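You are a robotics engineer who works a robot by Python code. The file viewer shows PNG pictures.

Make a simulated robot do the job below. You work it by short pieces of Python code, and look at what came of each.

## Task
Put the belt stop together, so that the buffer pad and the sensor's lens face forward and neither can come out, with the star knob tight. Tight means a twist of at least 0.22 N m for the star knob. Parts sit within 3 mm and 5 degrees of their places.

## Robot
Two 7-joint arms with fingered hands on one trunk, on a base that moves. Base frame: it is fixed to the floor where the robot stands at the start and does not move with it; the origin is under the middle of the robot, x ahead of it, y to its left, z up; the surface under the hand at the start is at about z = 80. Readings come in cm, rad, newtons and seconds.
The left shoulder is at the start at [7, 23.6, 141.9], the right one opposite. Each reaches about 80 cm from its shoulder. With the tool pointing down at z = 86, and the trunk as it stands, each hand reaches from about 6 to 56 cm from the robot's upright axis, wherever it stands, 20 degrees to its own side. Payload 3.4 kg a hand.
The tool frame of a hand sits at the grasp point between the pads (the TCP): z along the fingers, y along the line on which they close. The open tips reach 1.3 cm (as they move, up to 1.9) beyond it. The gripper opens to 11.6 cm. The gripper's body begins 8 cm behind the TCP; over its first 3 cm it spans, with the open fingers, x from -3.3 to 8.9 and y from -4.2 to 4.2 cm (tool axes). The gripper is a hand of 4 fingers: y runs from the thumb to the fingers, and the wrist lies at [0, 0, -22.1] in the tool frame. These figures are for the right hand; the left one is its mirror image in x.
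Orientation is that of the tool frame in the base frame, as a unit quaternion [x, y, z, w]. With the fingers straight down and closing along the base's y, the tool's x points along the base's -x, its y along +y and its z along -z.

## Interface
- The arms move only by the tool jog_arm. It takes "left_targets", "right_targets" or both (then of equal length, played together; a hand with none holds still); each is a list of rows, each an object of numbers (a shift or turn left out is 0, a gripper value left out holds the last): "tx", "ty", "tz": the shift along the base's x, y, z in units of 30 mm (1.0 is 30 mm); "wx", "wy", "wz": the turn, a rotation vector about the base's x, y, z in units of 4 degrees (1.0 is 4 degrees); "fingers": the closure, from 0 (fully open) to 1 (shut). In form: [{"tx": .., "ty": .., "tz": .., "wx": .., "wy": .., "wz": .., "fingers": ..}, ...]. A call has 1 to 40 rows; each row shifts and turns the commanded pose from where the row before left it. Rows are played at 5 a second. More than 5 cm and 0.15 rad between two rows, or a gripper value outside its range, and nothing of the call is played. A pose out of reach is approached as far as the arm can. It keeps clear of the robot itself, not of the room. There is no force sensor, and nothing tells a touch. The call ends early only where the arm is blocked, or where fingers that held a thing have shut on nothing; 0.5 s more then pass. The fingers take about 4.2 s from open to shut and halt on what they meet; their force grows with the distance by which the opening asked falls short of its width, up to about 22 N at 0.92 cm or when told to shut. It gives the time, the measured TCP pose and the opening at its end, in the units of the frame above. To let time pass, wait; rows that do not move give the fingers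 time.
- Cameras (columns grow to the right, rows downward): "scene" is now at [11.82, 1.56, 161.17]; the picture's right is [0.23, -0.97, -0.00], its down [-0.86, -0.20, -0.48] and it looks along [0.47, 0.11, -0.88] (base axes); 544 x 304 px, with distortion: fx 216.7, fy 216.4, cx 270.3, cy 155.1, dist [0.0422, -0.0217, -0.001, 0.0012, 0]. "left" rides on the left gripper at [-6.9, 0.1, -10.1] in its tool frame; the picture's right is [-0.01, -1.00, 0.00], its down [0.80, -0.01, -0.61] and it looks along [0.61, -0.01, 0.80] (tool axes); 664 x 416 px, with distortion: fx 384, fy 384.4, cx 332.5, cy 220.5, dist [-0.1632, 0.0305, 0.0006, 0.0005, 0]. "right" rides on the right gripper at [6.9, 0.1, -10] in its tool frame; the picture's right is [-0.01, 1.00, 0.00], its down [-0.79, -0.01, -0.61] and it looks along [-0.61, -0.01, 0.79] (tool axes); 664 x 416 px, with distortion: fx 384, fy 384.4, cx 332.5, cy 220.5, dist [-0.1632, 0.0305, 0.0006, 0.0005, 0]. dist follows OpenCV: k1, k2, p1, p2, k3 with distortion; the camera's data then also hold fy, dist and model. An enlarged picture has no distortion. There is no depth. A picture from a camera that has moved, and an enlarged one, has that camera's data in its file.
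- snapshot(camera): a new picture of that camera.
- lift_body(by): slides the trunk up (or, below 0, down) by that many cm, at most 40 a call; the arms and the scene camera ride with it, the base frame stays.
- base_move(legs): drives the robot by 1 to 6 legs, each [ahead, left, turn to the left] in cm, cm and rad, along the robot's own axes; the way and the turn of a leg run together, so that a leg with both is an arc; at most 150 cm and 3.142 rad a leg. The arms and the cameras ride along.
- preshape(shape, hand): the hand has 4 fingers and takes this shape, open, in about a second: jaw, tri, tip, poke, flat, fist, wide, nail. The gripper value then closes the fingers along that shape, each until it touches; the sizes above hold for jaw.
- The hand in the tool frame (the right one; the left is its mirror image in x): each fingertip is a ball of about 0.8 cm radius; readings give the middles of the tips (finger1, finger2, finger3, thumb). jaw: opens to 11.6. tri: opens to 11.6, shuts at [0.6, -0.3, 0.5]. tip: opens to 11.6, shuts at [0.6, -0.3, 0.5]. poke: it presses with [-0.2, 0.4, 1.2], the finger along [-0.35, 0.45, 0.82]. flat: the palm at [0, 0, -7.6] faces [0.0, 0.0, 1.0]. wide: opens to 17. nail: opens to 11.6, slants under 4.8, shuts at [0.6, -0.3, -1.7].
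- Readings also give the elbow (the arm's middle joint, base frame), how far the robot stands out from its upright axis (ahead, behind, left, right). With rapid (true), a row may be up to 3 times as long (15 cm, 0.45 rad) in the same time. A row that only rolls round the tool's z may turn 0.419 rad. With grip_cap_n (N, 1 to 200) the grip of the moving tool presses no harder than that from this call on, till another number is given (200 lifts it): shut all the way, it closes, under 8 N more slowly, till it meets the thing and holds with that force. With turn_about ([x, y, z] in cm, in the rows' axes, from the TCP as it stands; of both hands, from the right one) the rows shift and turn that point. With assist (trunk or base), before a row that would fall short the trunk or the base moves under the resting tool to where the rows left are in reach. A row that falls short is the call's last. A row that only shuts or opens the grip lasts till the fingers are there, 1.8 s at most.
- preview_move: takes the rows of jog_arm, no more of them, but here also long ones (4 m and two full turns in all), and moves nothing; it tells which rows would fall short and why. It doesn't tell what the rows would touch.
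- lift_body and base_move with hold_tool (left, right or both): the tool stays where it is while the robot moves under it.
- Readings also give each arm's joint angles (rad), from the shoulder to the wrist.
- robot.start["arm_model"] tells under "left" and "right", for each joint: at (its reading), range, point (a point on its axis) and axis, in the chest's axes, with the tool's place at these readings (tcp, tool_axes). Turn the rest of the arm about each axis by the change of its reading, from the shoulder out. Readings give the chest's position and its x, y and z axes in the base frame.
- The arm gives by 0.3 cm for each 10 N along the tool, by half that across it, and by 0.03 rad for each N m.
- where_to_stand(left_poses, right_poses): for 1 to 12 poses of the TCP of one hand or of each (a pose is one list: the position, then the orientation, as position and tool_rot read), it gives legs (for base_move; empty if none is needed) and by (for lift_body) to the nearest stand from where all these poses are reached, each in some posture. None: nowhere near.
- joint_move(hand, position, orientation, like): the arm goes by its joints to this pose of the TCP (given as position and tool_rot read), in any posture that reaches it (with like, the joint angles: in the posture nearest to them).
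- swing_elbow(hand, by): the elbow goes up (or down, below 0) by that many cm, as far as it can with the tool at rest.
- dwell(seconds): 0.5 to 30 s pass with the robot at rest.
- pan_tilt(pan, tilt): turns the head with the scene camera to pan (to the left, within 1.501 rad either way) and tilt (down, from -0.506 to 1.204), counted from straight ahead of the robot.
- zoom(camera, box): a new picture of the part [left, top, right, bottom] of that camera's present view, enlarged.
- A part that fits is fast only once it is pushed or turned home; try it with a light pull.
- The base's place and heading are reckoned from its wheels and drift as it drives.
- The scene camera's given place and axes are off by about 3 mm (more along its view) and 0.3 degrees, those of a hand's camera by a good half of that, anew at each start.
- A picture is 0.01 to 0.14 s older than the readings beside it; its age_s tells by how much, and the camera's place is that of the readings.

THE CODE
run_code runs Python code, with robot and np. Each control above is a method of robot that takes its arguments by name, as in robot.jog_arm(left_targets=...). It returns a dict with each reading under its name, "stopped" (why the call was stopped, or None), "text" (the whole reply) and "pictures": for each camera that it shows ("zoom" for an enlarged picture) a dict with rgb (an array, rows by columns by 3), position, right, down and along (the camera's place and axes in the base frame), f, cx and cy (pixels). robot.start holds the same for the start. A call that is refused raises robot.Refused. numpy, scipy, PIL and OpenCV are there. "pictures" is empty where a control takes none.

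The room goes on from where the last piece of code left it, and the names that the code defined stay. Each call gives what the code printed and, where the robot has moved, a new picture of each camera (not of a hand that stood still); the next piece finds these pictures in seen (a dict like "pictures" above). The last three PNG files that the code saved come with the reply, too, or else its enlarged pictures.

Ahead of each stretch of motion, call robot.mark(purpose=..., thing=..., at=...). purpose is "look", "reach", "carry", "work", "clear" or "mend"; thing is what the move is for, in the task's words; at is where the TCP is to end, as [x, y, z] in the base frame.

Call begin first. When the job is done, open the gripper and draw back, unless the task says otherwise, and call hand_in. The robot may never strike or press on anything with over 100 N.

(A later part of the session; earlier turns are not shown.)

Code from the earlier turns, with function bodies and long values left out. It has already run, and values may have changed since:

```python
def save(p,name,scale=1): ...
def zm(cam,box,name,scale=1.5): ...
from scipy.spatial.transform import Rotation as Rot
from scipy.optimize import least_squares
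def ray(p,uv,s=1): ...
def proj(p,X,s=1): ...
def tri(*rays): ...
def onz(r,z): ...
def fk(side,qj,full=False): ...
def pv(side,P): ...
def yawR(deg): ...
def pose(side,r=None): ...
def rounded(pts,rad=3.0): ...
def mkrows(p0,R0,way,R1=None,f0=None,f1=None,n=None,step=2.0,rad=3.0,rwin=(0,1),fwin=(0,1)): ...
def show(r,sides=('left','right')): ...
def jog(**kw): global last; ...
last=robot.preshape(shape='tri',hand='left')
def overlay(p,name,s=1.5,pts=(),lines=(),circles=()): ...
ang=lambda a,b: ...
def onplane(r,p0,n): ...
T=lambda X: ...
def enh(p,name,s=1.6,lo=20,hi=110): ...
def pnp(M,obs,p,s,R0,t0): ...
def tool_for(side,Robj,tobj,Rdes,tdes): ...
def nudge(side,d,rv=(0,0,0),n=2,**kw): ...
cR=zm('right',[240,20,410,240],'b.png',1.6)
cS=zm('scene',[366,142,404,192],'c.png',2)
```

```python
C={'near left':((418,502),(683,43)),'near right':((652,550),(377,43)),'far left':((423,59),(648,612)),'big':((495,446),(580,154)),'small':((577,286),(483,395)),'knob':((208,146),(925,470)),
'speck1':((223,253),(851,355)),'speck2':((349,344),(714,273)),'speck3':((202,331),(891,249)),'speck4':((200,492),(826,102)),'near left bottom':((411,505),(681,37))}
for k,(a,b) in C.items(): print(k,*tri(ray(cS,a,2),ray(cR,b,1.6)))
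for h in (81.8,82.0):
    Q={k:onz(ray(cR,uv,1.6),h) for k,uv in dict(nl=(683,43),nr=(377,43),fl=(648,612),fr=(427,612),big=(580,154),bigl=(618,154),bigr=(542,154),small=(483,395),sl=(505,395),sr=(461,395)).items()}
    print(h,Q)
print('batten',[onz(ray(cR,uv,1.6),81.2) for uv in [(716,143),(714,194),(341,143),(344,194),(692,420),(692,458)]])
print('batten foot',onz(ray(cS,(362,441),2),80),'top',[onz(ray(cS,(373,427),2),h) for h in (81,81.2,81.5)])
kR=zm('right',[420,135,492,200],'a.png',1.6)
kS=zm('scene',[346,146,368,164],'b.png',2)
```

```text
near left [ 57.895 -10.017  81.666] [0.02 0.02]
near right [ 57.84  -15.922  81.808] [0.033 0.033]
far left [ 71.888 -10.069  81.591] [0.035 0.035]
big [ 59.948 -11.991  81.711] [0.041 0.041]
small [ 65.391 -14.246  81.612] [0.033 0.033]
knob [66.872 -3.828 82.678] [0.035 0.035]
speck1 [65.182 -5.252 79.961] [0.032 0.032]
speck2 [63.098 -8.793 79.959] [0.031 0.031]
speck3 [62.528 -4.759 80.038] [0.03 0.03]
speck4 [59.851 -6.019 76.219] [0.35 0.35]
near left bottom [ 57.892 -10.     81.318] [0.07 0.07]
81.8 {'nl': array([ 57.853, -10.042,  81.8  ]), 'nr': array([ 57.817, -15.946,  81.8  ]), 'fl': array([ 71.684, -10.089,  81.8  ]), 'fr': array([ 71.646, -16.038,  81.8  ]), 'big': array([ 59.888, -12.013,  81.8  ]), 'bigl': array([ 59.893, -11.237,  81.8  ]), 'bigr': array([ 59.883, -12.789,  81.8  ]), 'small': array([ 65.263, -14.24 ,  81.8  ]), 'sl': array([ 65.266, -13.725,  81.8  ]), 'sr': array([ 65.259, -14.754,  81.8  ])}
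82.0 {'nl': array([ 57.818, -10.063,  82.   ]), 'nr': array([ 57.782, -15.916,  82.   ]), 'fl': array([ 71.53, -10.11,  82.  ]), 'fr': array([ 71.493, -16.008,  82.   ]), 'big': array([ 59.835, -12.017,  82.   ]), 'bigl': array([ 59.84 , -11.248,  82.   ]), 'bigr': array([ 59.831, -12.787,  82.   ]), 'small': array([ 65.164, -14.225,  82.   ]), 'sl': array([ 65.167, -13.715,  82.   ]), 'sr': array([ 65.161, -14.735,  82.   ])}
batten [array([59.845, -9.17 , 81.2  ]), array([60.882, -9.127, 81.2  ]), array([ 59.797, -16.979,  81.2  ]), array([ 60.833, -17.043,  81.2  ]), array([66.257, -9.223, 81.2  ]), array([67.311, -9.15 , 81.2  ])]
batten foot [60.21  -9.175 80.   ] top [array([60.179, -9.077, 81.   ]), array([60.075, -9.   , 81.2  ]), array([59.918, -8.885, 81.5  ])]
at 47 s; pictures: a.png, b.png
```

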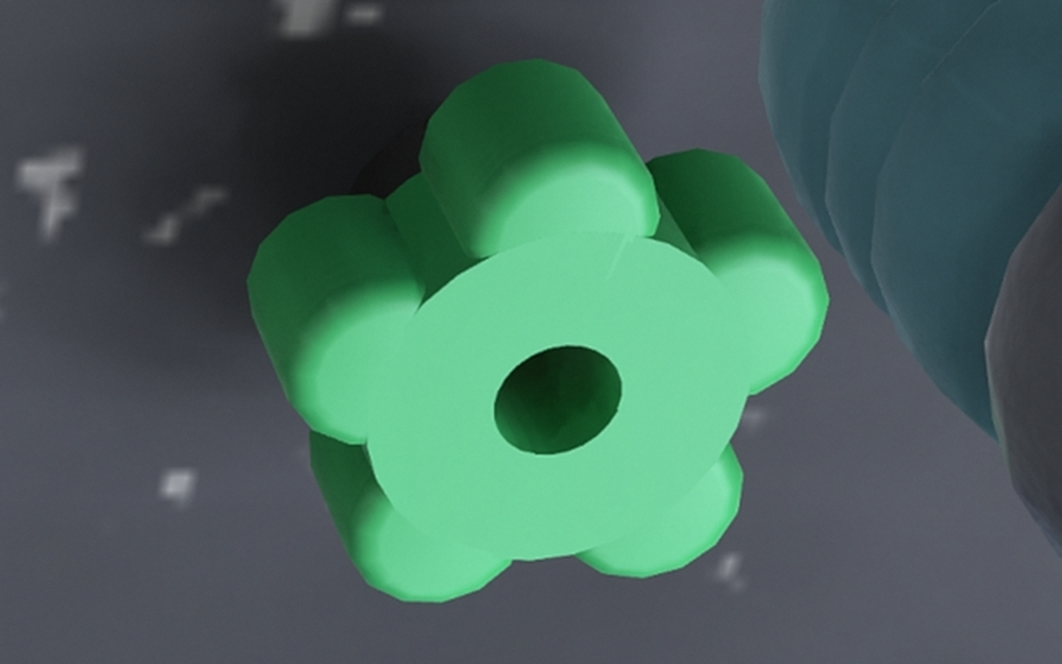

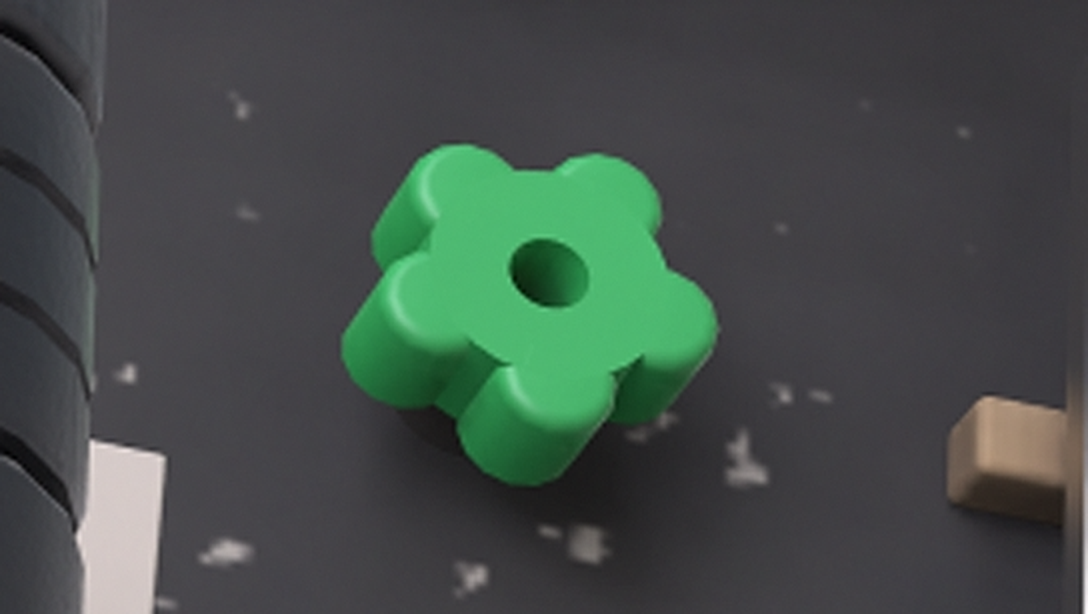

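```python
robot.mark(purpose="reach",thing="cover plate",at=[60.55,-13.0,81.75])
pl,Rl=pose('left'); pr,Rr=pose('right')
Rpark=yawR(102)*Rot.from_euler('y',22,degrees=True); print(Rpark.apply([0,0,1]))
rl=mkrows(pl,Rl,[[pl[0]-0.8,pl[1],92.5],[51,24,92.5],[54.5,29,88.8]],Rpark,n=24,rad=3,rwin=(0.2,1))
rr=mkrows(pr,Rr,[[60.55,-13.0,83.6]],yawR(-0.3),0.2,0.33,n=12)
rr=[dict() for _ in range(12)]+rr
print(robot.preview_move(left_targets=rl,right_targets=rr)['text'])
jog(left_targets=rl,right_targets=rr);
st21=last
c21=zm('right',[170,60,500,300],'a.png',1.6)
c21s=zm('scene',[366,150,404,195],'b.png',2)
h21=zm('scene',[284,145,352,197],'c.png',2)
```

```text
[ 0.078 -0.366 -0.927]
every row is in reach
left fingertips at the last pose, as now bent (base frame): [[48.4, 29.3, 87.6], [49.4, 25.9, 89.0], [60.4, 28.2, 89.0], [59.7, 31.7, 87.7]]
right fingertips at the last pose, as now bent (base frame): [[58.6, -7.6, 83.2], [62.4, -7.7, 83.3], [62.3, -18.6, 83.2], [58.5, -18.4, 83.1]]
t 53.1 stopped None
left [54.49 29.18 88.99] yaw/ry/rx [101.248  -4.378 -21.469] w 9.71 tri 
  tips [[-1.93, 5.85, 0.51], [1.86, 5.62, 0.49], [1.89, -5.72, 0.48], [-1.83, -5.77, 0.44]] 
  q [0.574, 0.906, -1.028, 1.934, -2.009, 1.15, 1.047] elbow [31.82, 59.01, 113.96]
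right [ 60.4  -13.03  83.61] yaw/ry/rx [-0.344 -0.23   0.114] w 7.84 jaw 
  tips [[1.91, 4.66, 0.43], [-1.9, 4.69, 0.51], [-1.88, -4.68, 0.53], [1.9, -4.65, 0.51]] 
  q [0.609, 0.813, -0.944, 1.508, 0.972, -1.377, -1.018] elbow [33.45, -26.75, 112.96]
  out [51.7, 26.3, 51.0, 49.5] chest [13.7, 15.32, 128.75]
at 53 s; pictures: scene, right, left, a.png, b.png, c.png
```

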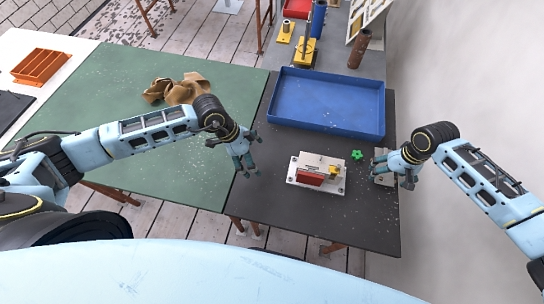

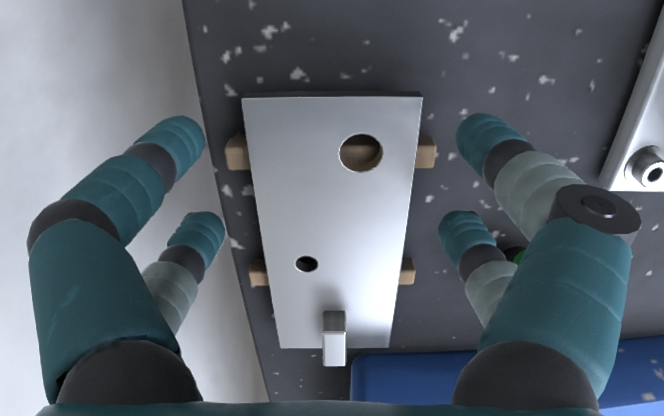

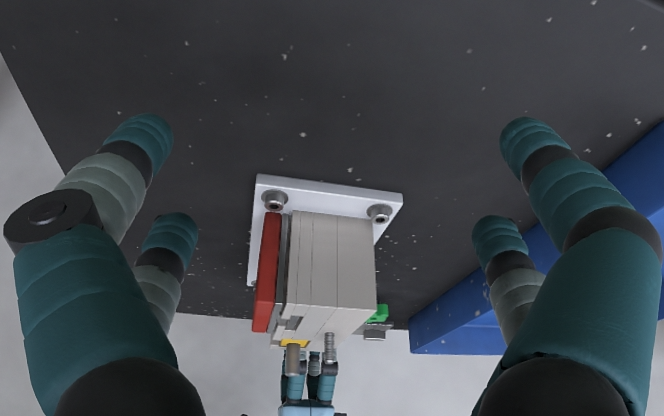

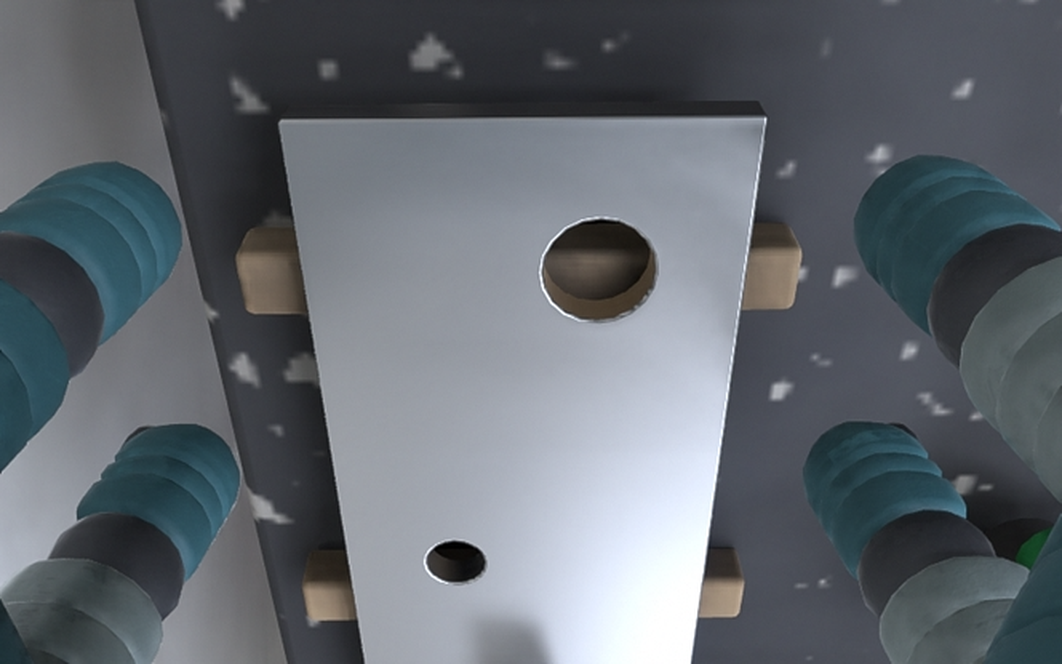

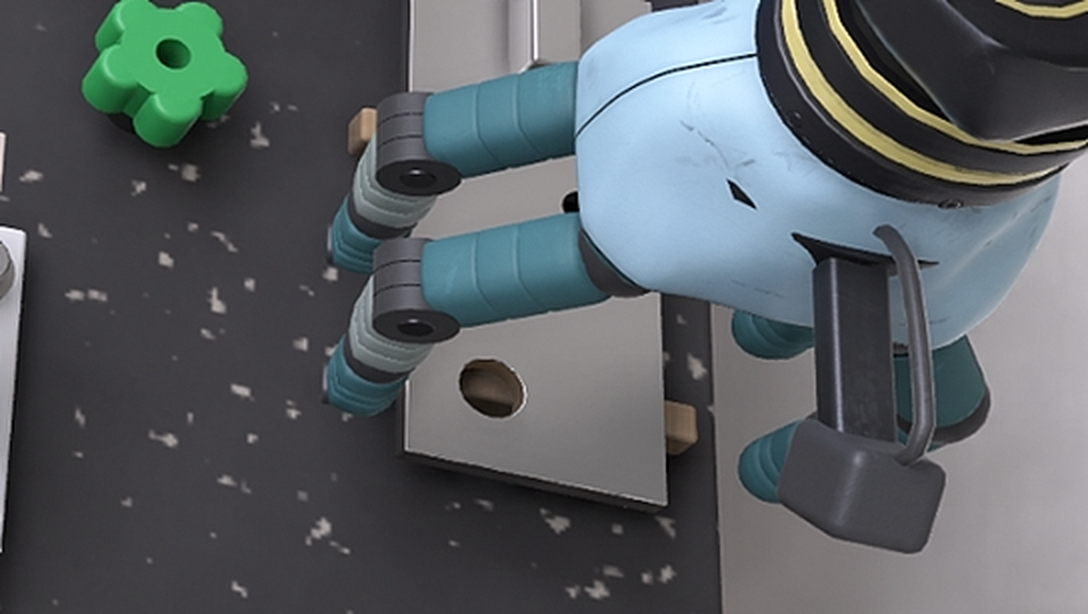

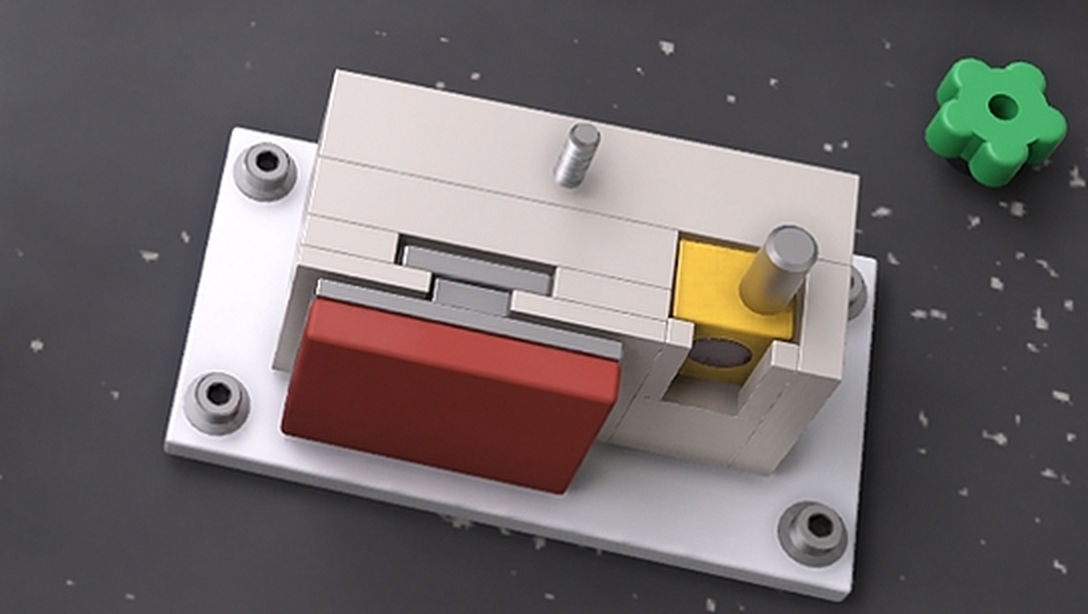

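```python
for k,(a,b,c) in {'nl':((406,451),(683,43),(767,117)),'nr':((667,504),(377,43),(279,121)),'big':((493,388),(580,154),(599,269))}.items():
    print(k,*tri(ray(c21s,a,2),ray(c21,c,1.6)),*tri(ray(cR,b,1.6),ray(c21,c,1.6)))
nl=onz(ray(c21,(767,117),1.6),81.62); nr=onz(ray(c21,(279,121),1.6),81.62); print(nl,nr,np.linalg.norm(nl-nr),ang(nl,nr))
print('bottom edge',onplane(ray(c21,(759,101),1.6),nl,[1,0,0]))
print('batten',[onz(ray(c21,uv,1.6),81.0) for uv in [(790,255),(790,308)]])
def flip(p,name,s=1.6): save({'rgb':p['rgb'][::-1,::-1].copy()},name,s)
hL21=zm('left',[245,285,395,380],'b.png',1.6)
pr,Rr=pose('right')
nudge('right',[0.08,0,81.75-pr[2]],n=4)
st22=last
c22=zm('right',[170,60,500,300],'a.png',1.6)
c22s=zm('scene',[366,165,396,190],'c.png',2)
```

```text
nl [ 57.896 -10.029  81.583] [0.025 0.025] [ 57.913 -10.007  81.461] [0. 0.]
nr [ 57.689 -15.785  82.072] [0.034 0.034] [ 57.906 -15.997  81.346] [0.018 0.018]
big [ 59.922 -12.001  81.66 ] [0.077 0.077] [ 60.008 -11.991  81.334] [0.013 0.013]
[ 57.857 -10.045  81.62 ] [ 57.817 -15.913  81.62 ] 5.8685102255923915 -0.3851462522019631
bottom edge [ 57.857 -10.034  81.051]
batten [array([60.006, -9.322, 81.   ]), array([60.843, -9.199, 81.   ])]
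t 54.3 stopped None
right [ 60.51 -13.05  81.68] yaw/ry/rx [-0.344 -0.23   0.114] w 7.84 jaw 
  tips [[1.91, 4.66, 0.43], [-1.9, 4.69, 0.51], [-1.88, -4.68, 0.53], [1.9, -4.65, 0.51]] 
  q [0.599, 0.782, -0.958, 1.447, 0.953, -1.337, -1.037] elbow [33.76, -25.91, 112.1]
  out [51.8, 26.3, 51.0, 48.8] chest [13.71, 15.33, 128.75]
at 54 s; pictures: scene, right, b.png, a.png, c.png
```

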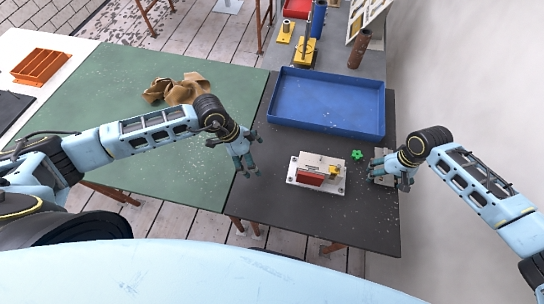

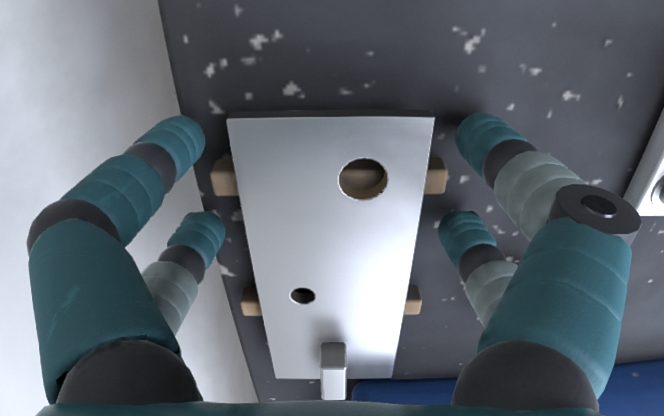

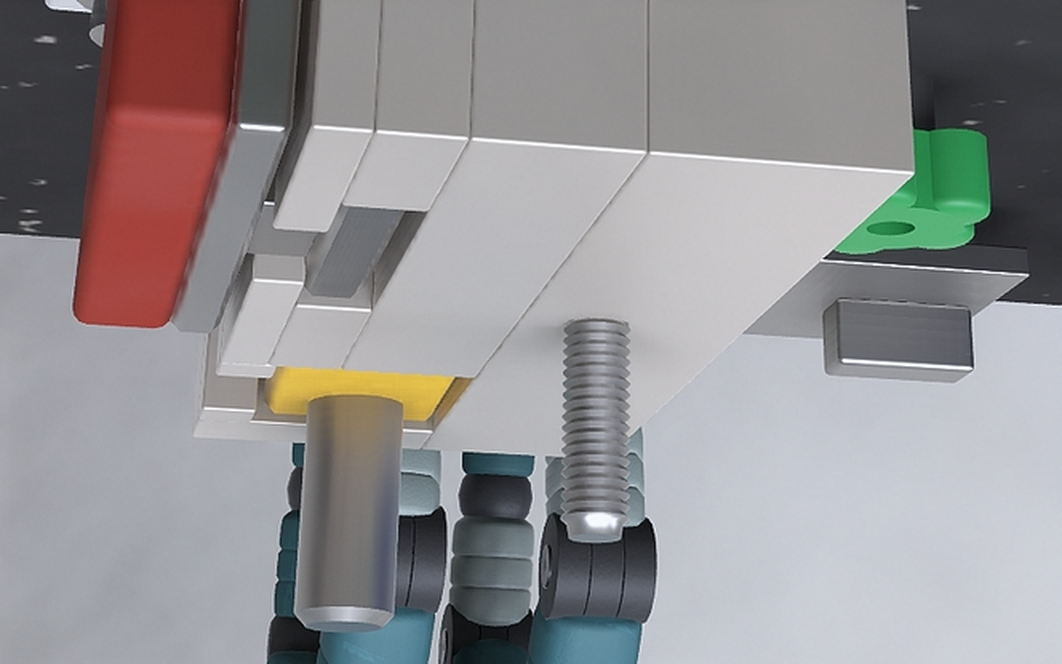

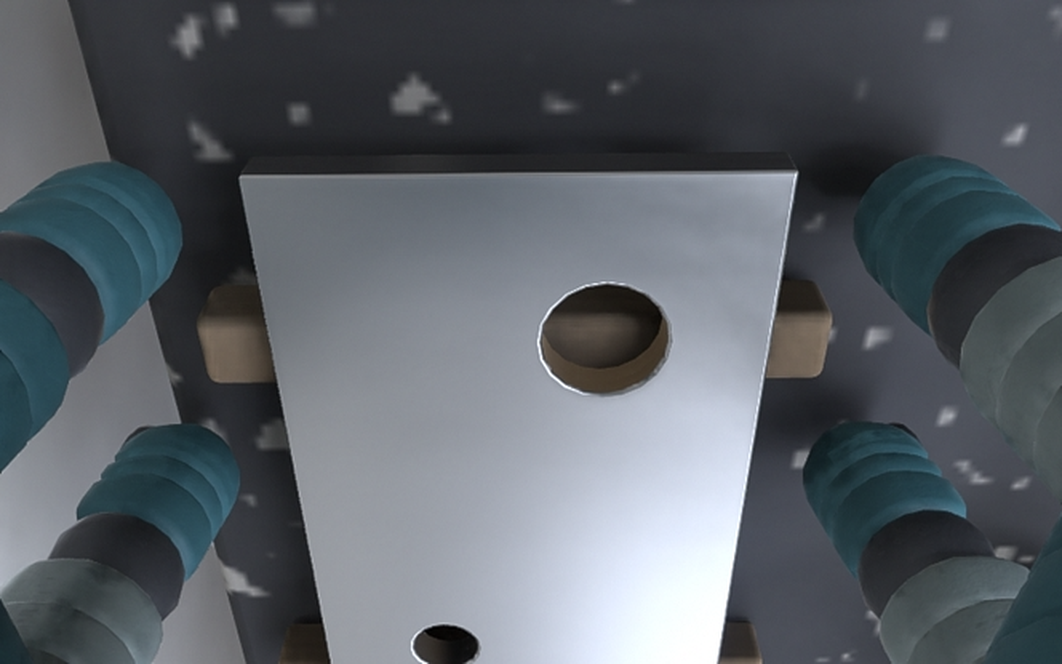

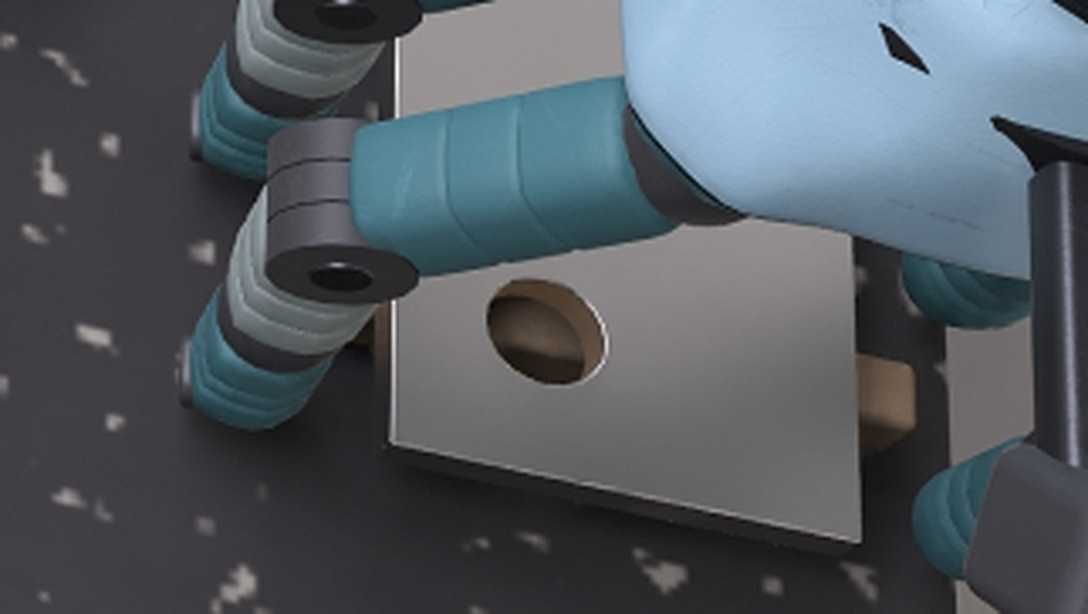

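```python
jog(right_targets=[dict(fingers=1.0)],grip_cap_n=200);
st23=last; c23=zm('right',[170,90,500,400],'a.png',1.6)
robot.mark(purpose="carry",thing="cover plate",at=[57.55,4.1,88.8])
nudge('right',[0,0,1.5],n=4)
st24=last; c24=zm('right',[170,90,500,400],'b.png',1.6)
c24l=zm('left',[330,290,430,360],'c.png',1.6)
```

```text
t 56.1 stopped None
right [ 60.51 -13.    81.65] yaw/ry/rx [-0.344 -0.23   0.114] w 5.34 jaw 
  tips [[1.86, 3.6, 0.29], [-1.91, 3.61, 0.44], [-1.91, -3.42, 0.51], [1.87, -3.44, 0.39]] 
  q [0.597, 0.78, -0.958, 1.447, 0.953, -1.337, -1.035] elbow [33.76, -25.91, 112.1]
  out [51.8, 26.3, 51.0, 48.8] chest [13.71, 15.3, 128.75]
t 57.5 stopped None
right [ 60.46 -13.17  83.27] yaw/ry/rx [-0.229  0.114  0.229] w 5.34 jaw 
  tips [[1.86, 3.6, 0.29], [-1.91, 3.61, 0.44], [-1.91, -3.42, 0.51], [1.87, -3.44, 0.39]] 
  q [0.611, 0.805, -0.944, 1.491, 0.972, -1.379, -1.026] elbow [33.85, -26.59, 113.17]
  out [51.9, 26.3, 51.0, 49.3] chest [13.76, 15.27, 128.9]
at 57 s; pictures: scene, right, a.png, b.png, c.png
```

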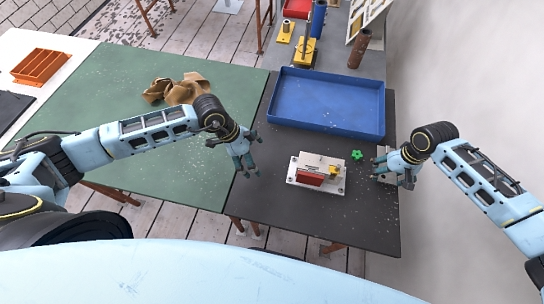

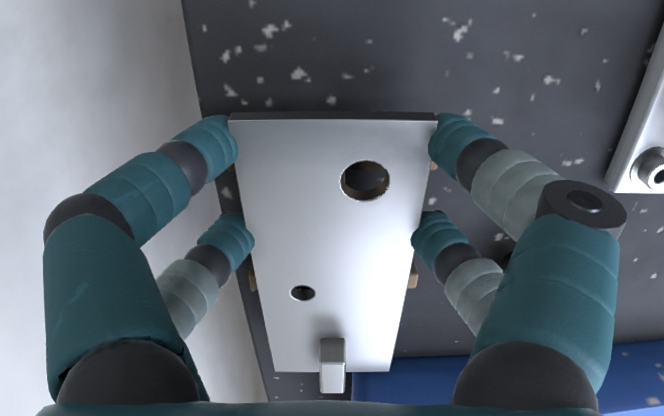

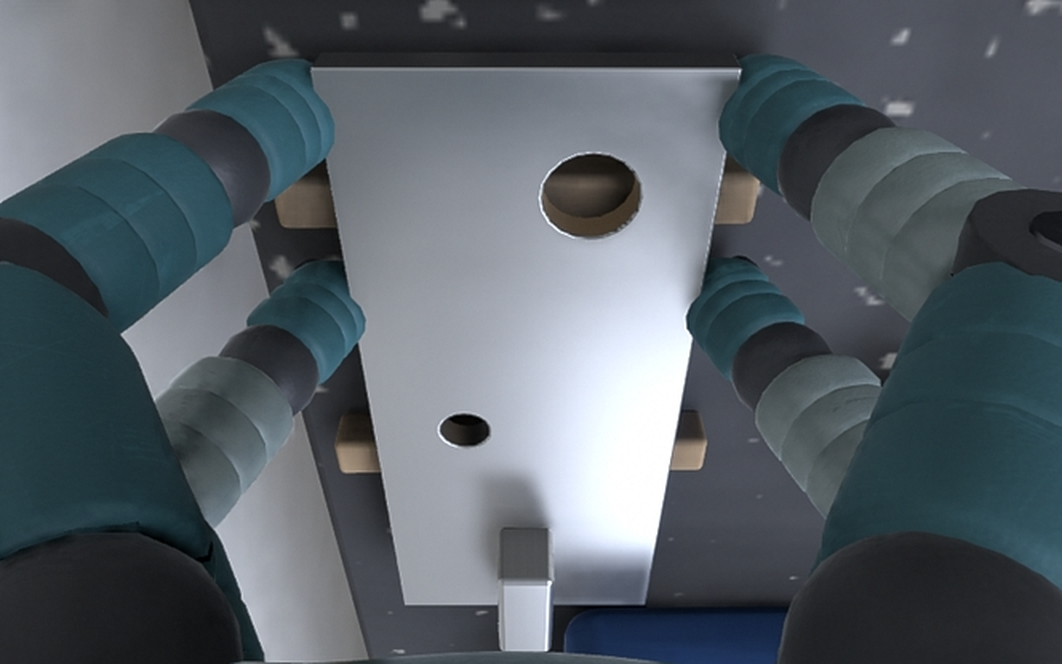

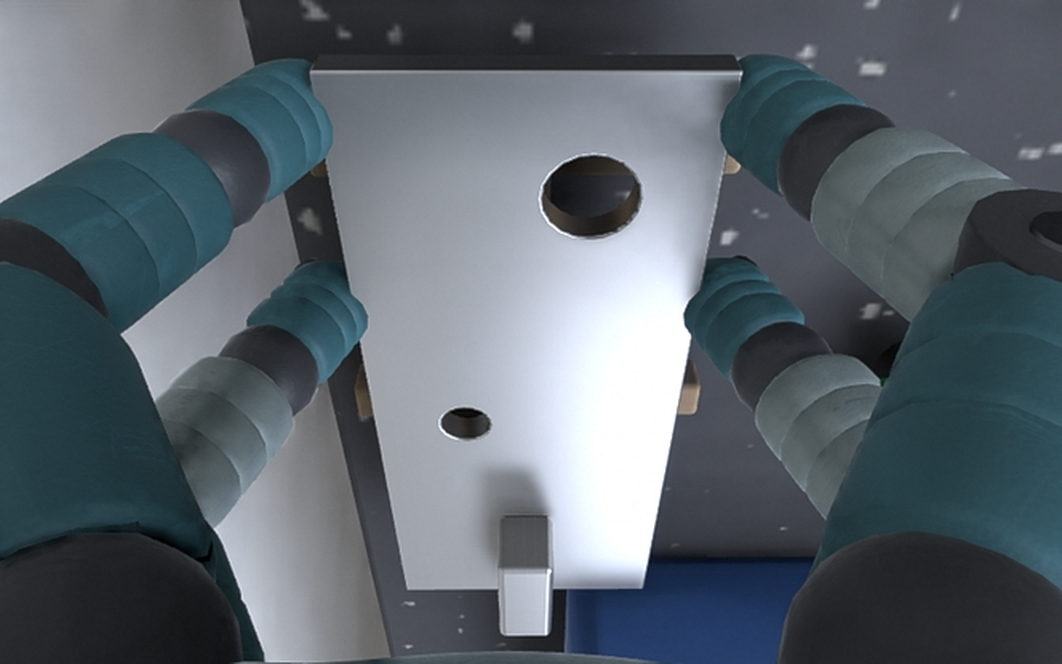

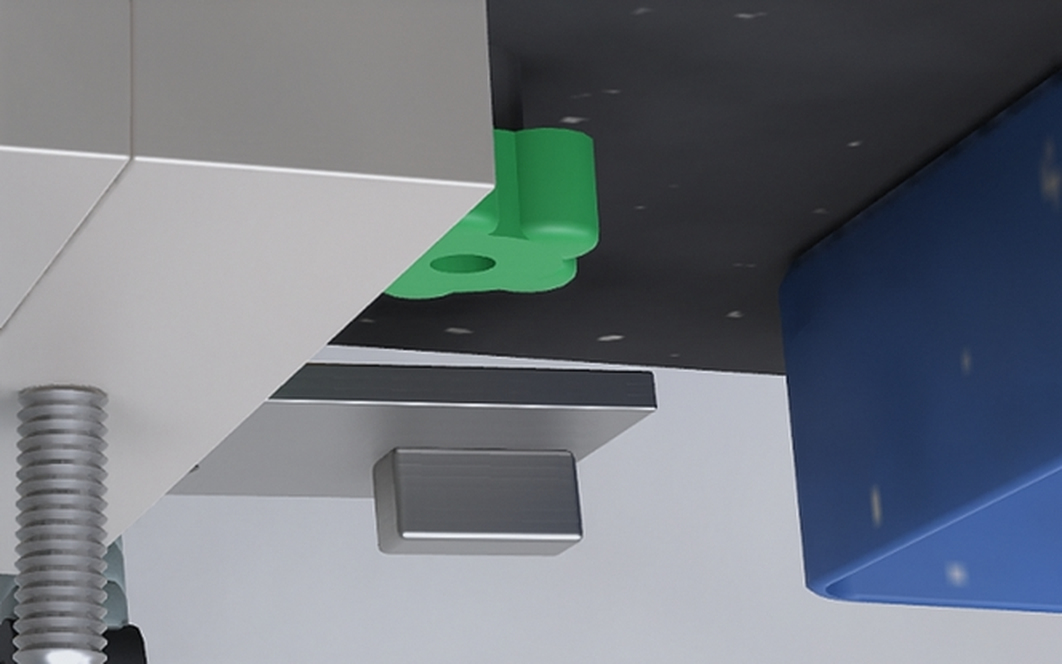

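```python
F23=dict(nl=(741,69),nr=(312,67),fl=(645,604),fr=(405,604),big=(590,195),small=(464,430))
for h in (81.4,81.5,81.6):
    Wc={k:onz(ray(c23,uv,1.6),h) for k,uv in F23.items()}
    print(h,np.linalg.norm(Wc['nl']-Wc['nr']),np.linalg.norm(Wc['fl']-Wc['fr']),np.linalg.norm(Wc['fl']-Wc['nl']))
Wc={k:onz(ray(cR,uv,1.6),81.6) for k,uv in dict(nl=(683,43),nr=(377,43),fl=(648,612),fr=(427,612),big=(580,154),small=(483,395)).items()}
oc=sum(Wc[k] for k in ('nl','nr','fl','fr'))/4; ex=(Wc['fl']+Wc['fr']-Wc['nl']-Wc['nr']); ex/=np.linalg.norm(ex)
RC0=Rot.from_matrix(np.c_[ex,np.cross([0,0,1],ex),[0,0,1]])
MC={k:RC0.inv().apply(v-oc) for k,v in Wc.items()}; print(MC)
MC.update(nl=np.array([-7,3,0.]),nr=np.array([-7,-3,0.]),fl=np.array([7,3,0.]),fr=np.array([7,-3,0.]))
pnp(MC,F23,c23,1.6,RC0,oc)
O24=dict(nl=(742,71),nr=(311,70),fl=(643,588),fr=(407,588),big=(590,196),small=(465,423))
RC,tC=pnp(MC,O24,c24,1.6,RC0,oc)
print('stud top',*tri(ray(h21,(584,134),2),ray(hL21,(594,533),1.6)))
print('plug top',*tri(ray(h21,(792,247),2),ray(hL21,(344,622),1.6)))
print('BL',*tri(ray(h21,(337,70),2),ray(hL21,(913,172),1.6)))
print('FL',*tri(ray(h21,(298,264),2),ray(hL21,(312,125),1.6)))
print('FR',*tri(ray(h21,(839,379),2),ray(hL21,(194,437),1.6)))
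```

```text
81.4 6.044696715230943 6.078391535803649 14.198948970247299
81.5 5.986630464364173 6.020001607505825 14.062551765922171
81.6 5.928564213497404 5.961611679208006 13.926154561597043
{'nl': array([-6.971,  2.977,  0.   ]), 'nr': array([-6.977, -2.977,  0.   ]), 'fl': array([6.978, 3.   , 0.   ]), 'fr': array([ 6.97, -3.  ,  0.  ]), 'big': array([-4.908,  1.   ,  0.   ]), 'small': array([ 0.523, -1.218,  0.   ])}
rms 0.41 t [ 64.974 -12.968  81.499] ZYX [-1.029 -0.232  0.297]
rms 0.23 t [ 64.943 -13.212  82.972] ZYX [-0.993  2.192  0.051]
stud top [58.699  9.038 90.405] [0.01 0.01]
plug top [56.524  3.652 90.68 ] [0.015 0.015]
BL [60.543 15.454 88.01 ] [0.003 0.003]
FL [54.56  15.489 88.015] [0.019 0.019]
FR [54.503  1.581 88.027] [0.021 0.021]
at 57 s; pictures: none, as the robot has not moved
```

```python
pr,Rr=pose('right')
pt,Rt=tool_for('right',RC,tC,Rot.from_euler('z',89.7,degrees=True),[57.5,8.52,91.8]); print(pt)
rows=mkrows(pr,Rr,[[pr[0]-0.5,pr[1]+2.5,pt[2]+1.2],pt+[0,0,1.2],pt],Rt,n=24,rad=4,rwin=(0.15,0.92))
print(len(rows),robot.preview_move(right_targets=rows)['text'])
jog(right_targets=rows);
st25=last; c25=zm('right',[170,90,500,400],'a.png',1.6)
c25l=zm('left',[245,295,405,400],'b.png',1.6)
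c25s=zm('scene',[284,135,360,197],'c.png',2)
```

```text
[57.513  4.029 91.926]
24 every row is in reach
right fingertips at the last pose, as now bent (base frame): [[54.0, 2.3, 91.5], [54.0, 6.1, 91.6], [61.0, 6.1, 91.6], [61.0, 2.3, 91.5]]
t 63.1 stopped None
right [57.42  4.29 91.99] yaw/ry/rx [90.077  0.164  2.757] w 5.34 jaw 
  tips [[1.86, 3.6, 0.29], [-1.91, 3.61, 0.44], [-1.91, -3.42, 0.51], [1.87, -3.44, 0.39]] 
  q [0.86, 0.607, -1.169, 1.765, 1.031, -1.588, -2.115] elbow [39.63, -21.5, 114.07]
  out [50.6, 26.3, 51.1, 44.2] chest [13.81, 15.5, 128.77]
at 63 s; pictures: scene, right, a.png, b.png, c.png
```

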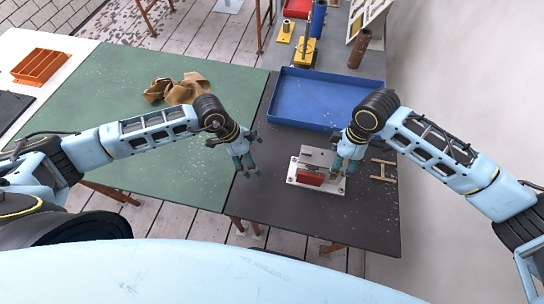

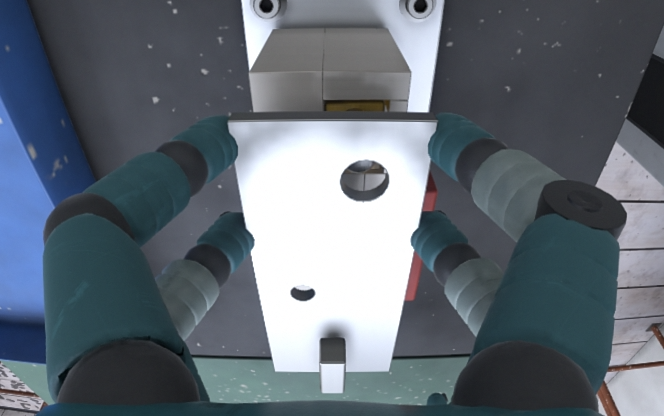

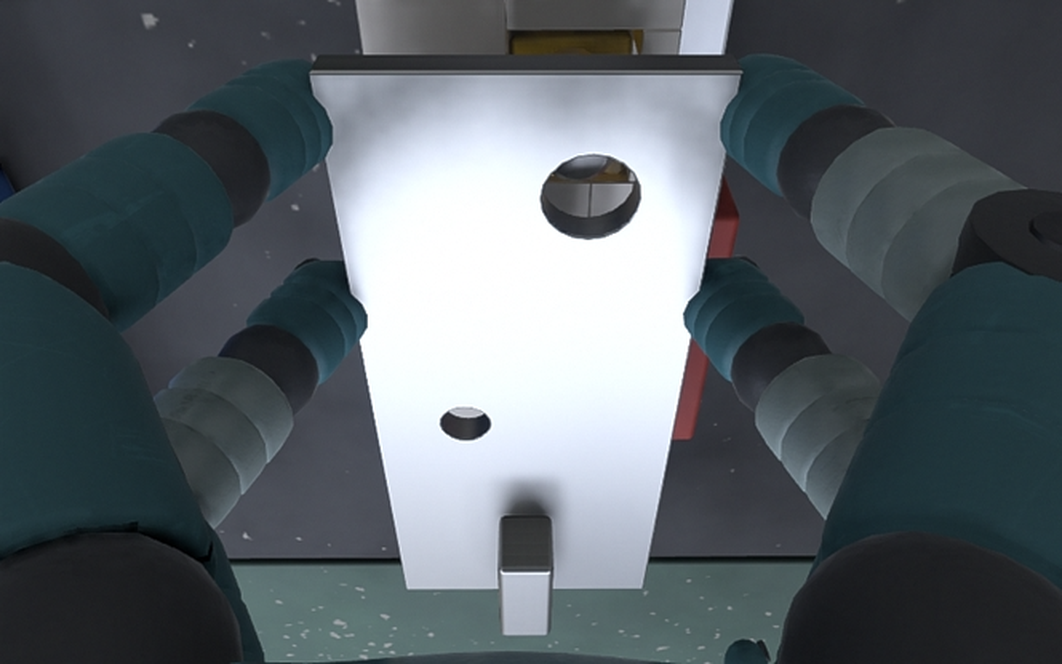

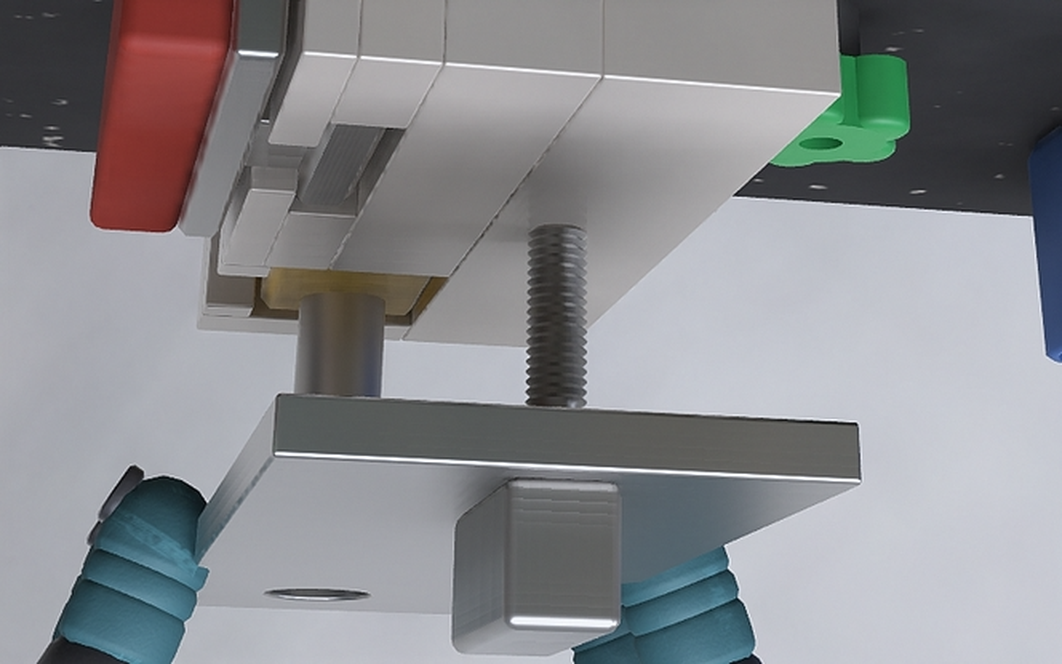

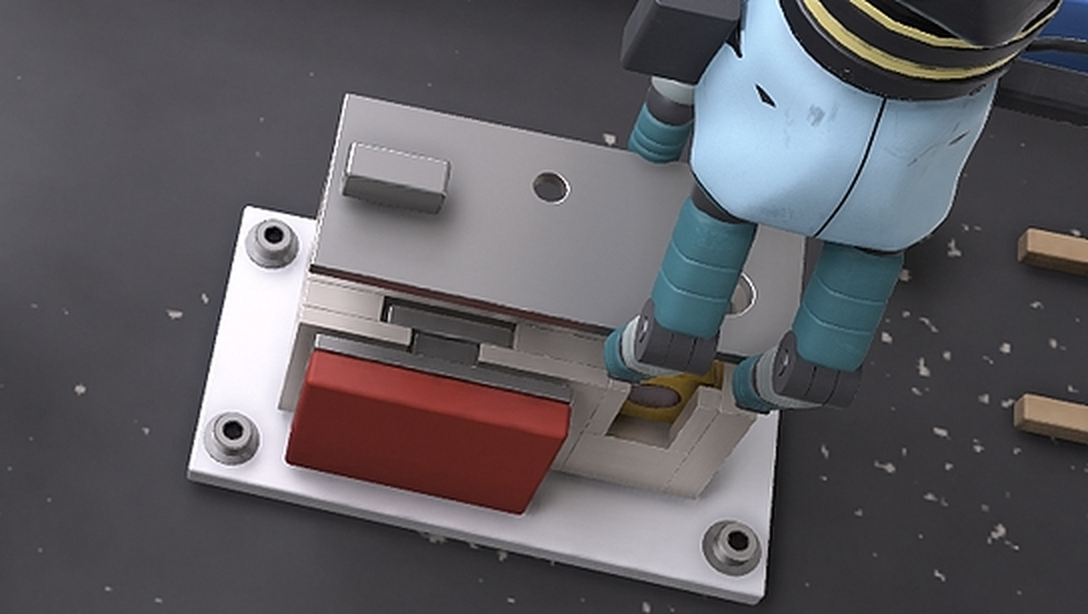

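```python
print('cover FL',*tri(ray(c25s,(311,264),2),ray(c25l,(273,454),1.6)))
print('cover BL',*tri(ray(c25s,(346,94),2),ray(c25l,(861,482),1.6)))
print('housing FL',*tri(ray(c25s,(300,321),2),ray(c25l,(300,53),1.6)))
print('big',*tri(ray(c25s,(729,291),2),ray(c25l,(316,594),1.6)))
def pnp2(M,views,R0,t0):
    def res(x):
        R=Rot.from_rotvec(x[:3])*R0; out=[]
        for p,s,obs,w in views:
            for k,uv in obs.items():
                o,d=ray(p,uv,s); X=R.apply(M[k])+x[3:]; out.append(w*np.cross(X-o,d))
        return np.concatenate(out)
    o=least_squares(res,np.r_[0,0,0,t0]); R=Rot.from_rotvec(o.x[:3])*R0
    print('rms',np.sqrt(np.mean(o.fun**2)).round(3),'t',o.x[3:],'ZYX',R.as_euler('ZYX',degrees=True)); return R,o.x[3:]
R90=Rot.from_euler('z',90,degrees=True)
RC,tC=pnp2(MC,[(c25s,2,dict(fl=(311,264),fr=(346,94),small=(551,187)),1),(c25l,1.6,dict(fl=(273,454),fr=(861,482),big=(316,594)),1)],R90,[57.5,8.5,92])
print('holes',RC.apply(MC['small'])+tC,RC.apply(MC['big'])+tC)
RCr,tCr=pnp(MC,O24,c25,1.6,R90,[57.5,8.5,92]); print('holes (right cam)',RCr.apply(MC['small'])+tCr,RCr.apply(MC['big'])+tCr,'corners',RCr.apply(MC['nl'])+tCr,RCr.apply(MC['nr'])+tCr)
c25r=zm('right',[225,15,445,205],'a.png',1.6)
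c25z=zm('scene',[298,142,334,162],'b.png',2)
```

```text
cover FL [54.564 15.576 92.006] [0.016 0.016]
cover BL [60.573 15.523 92.011] [0.032 0.032]
housing FL [54.597 15.48  87.975] [0.03 0.03]
big [56.451  3.582 91.968] [0.019 0.019]
rms 0.014 t [57.491  8.542 91.987] ZYX [89.355 -0.175 -0.103]
holes [58.716  9.051 91.991] [56.437  3.645 91.97 ]
rms 0.23 t [57.565  8.694 91.891] ZYX [89.453 -0.541  0.112]
holes (right cam) [58.789  9.206 91.894] [56.519  3.796 91.847] corners [54.499  1.724 91.831] [60.498  1.666 91.819]
at 63 s; pictures: a.png, b.png
```

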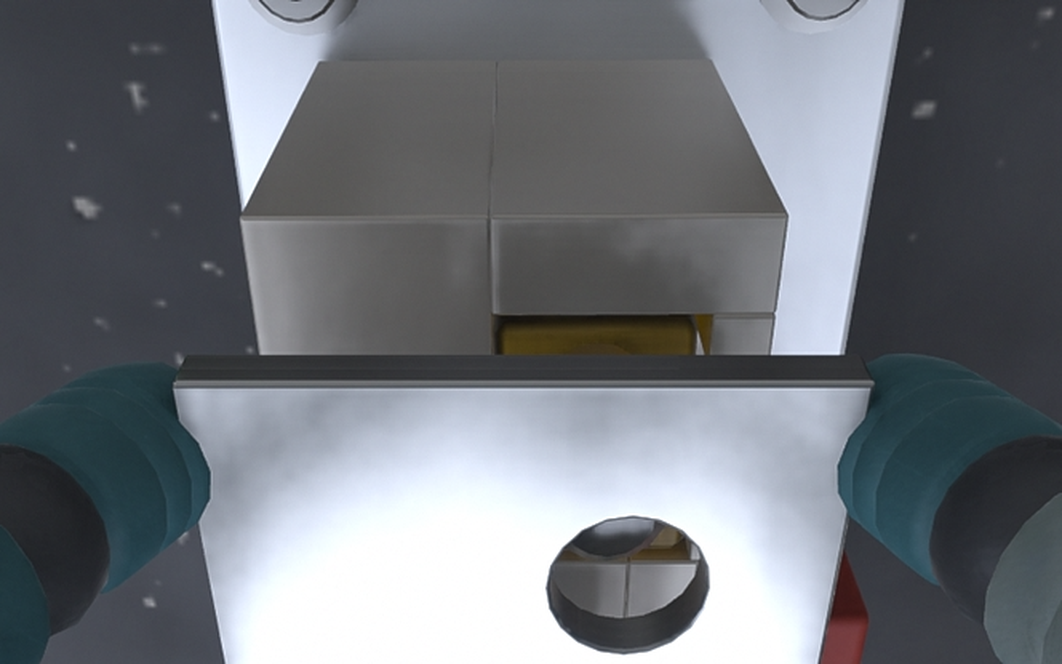

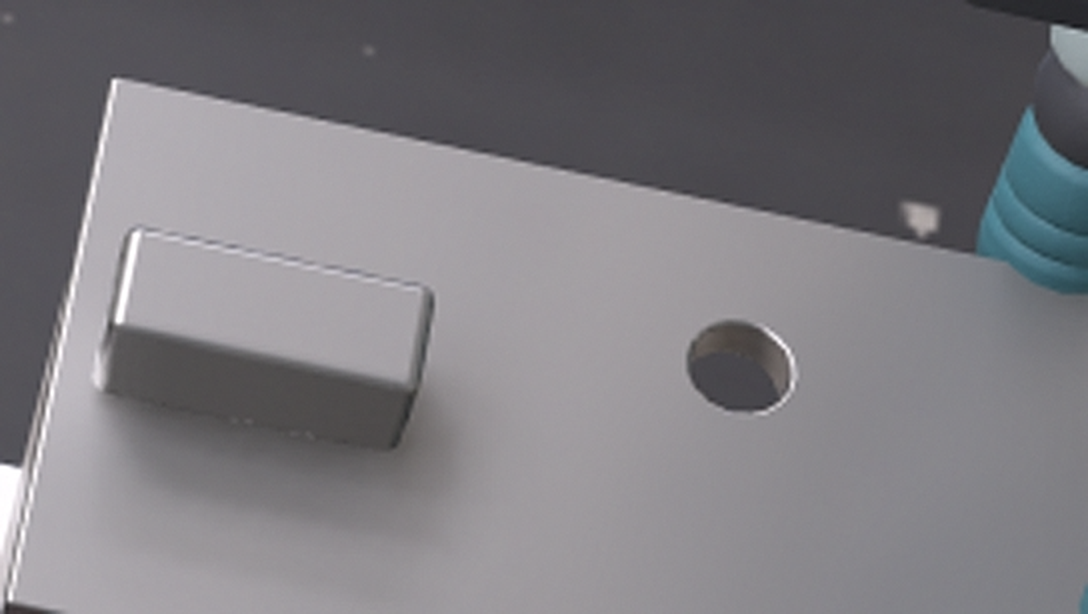

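```python
print(onz(ray(c25r,(241,217),1.6),87.9),onz(ray(c25r,(788,215),1.6),87.9))
nudge('right',[0.03,0,-0.85],rv=(0,0,0.35),n=3)
st26=last
c26l=zm('left',[245,295,405,400],'b.png',1.6)
c26z=zm('scene',[298,142,334,166],'c.png',2)
c26=zm('right',[270,150,400,310],'a.png',1.6)
```

```text
[60.581  1.595 87.9  ] [54.589  1.623 87.9  ]
t 64.3 stopped None
right [57.58  4.07 91.3 ] yaw/ry/rx [90.484  0.092  2.511] w 5.34 jaw 
  tips [[1.86, 3.6, 0.29], [-1.91, 3.61, 0.44], [-1.91, -3.42, 0.51], [1.87, -3.44, 0.39]] 
  q [0.855, 0.602, -1.182, 1.745, 1.018, -1.571, -2.131] elbow [39.66, -21.17, 113.93]
  out [50.8, 26.3, 51.1, 44.1] chest [13.81, 15.5, 128.77]
at 64 s; pictures: scene, right, b.png, c.png, a.png
```

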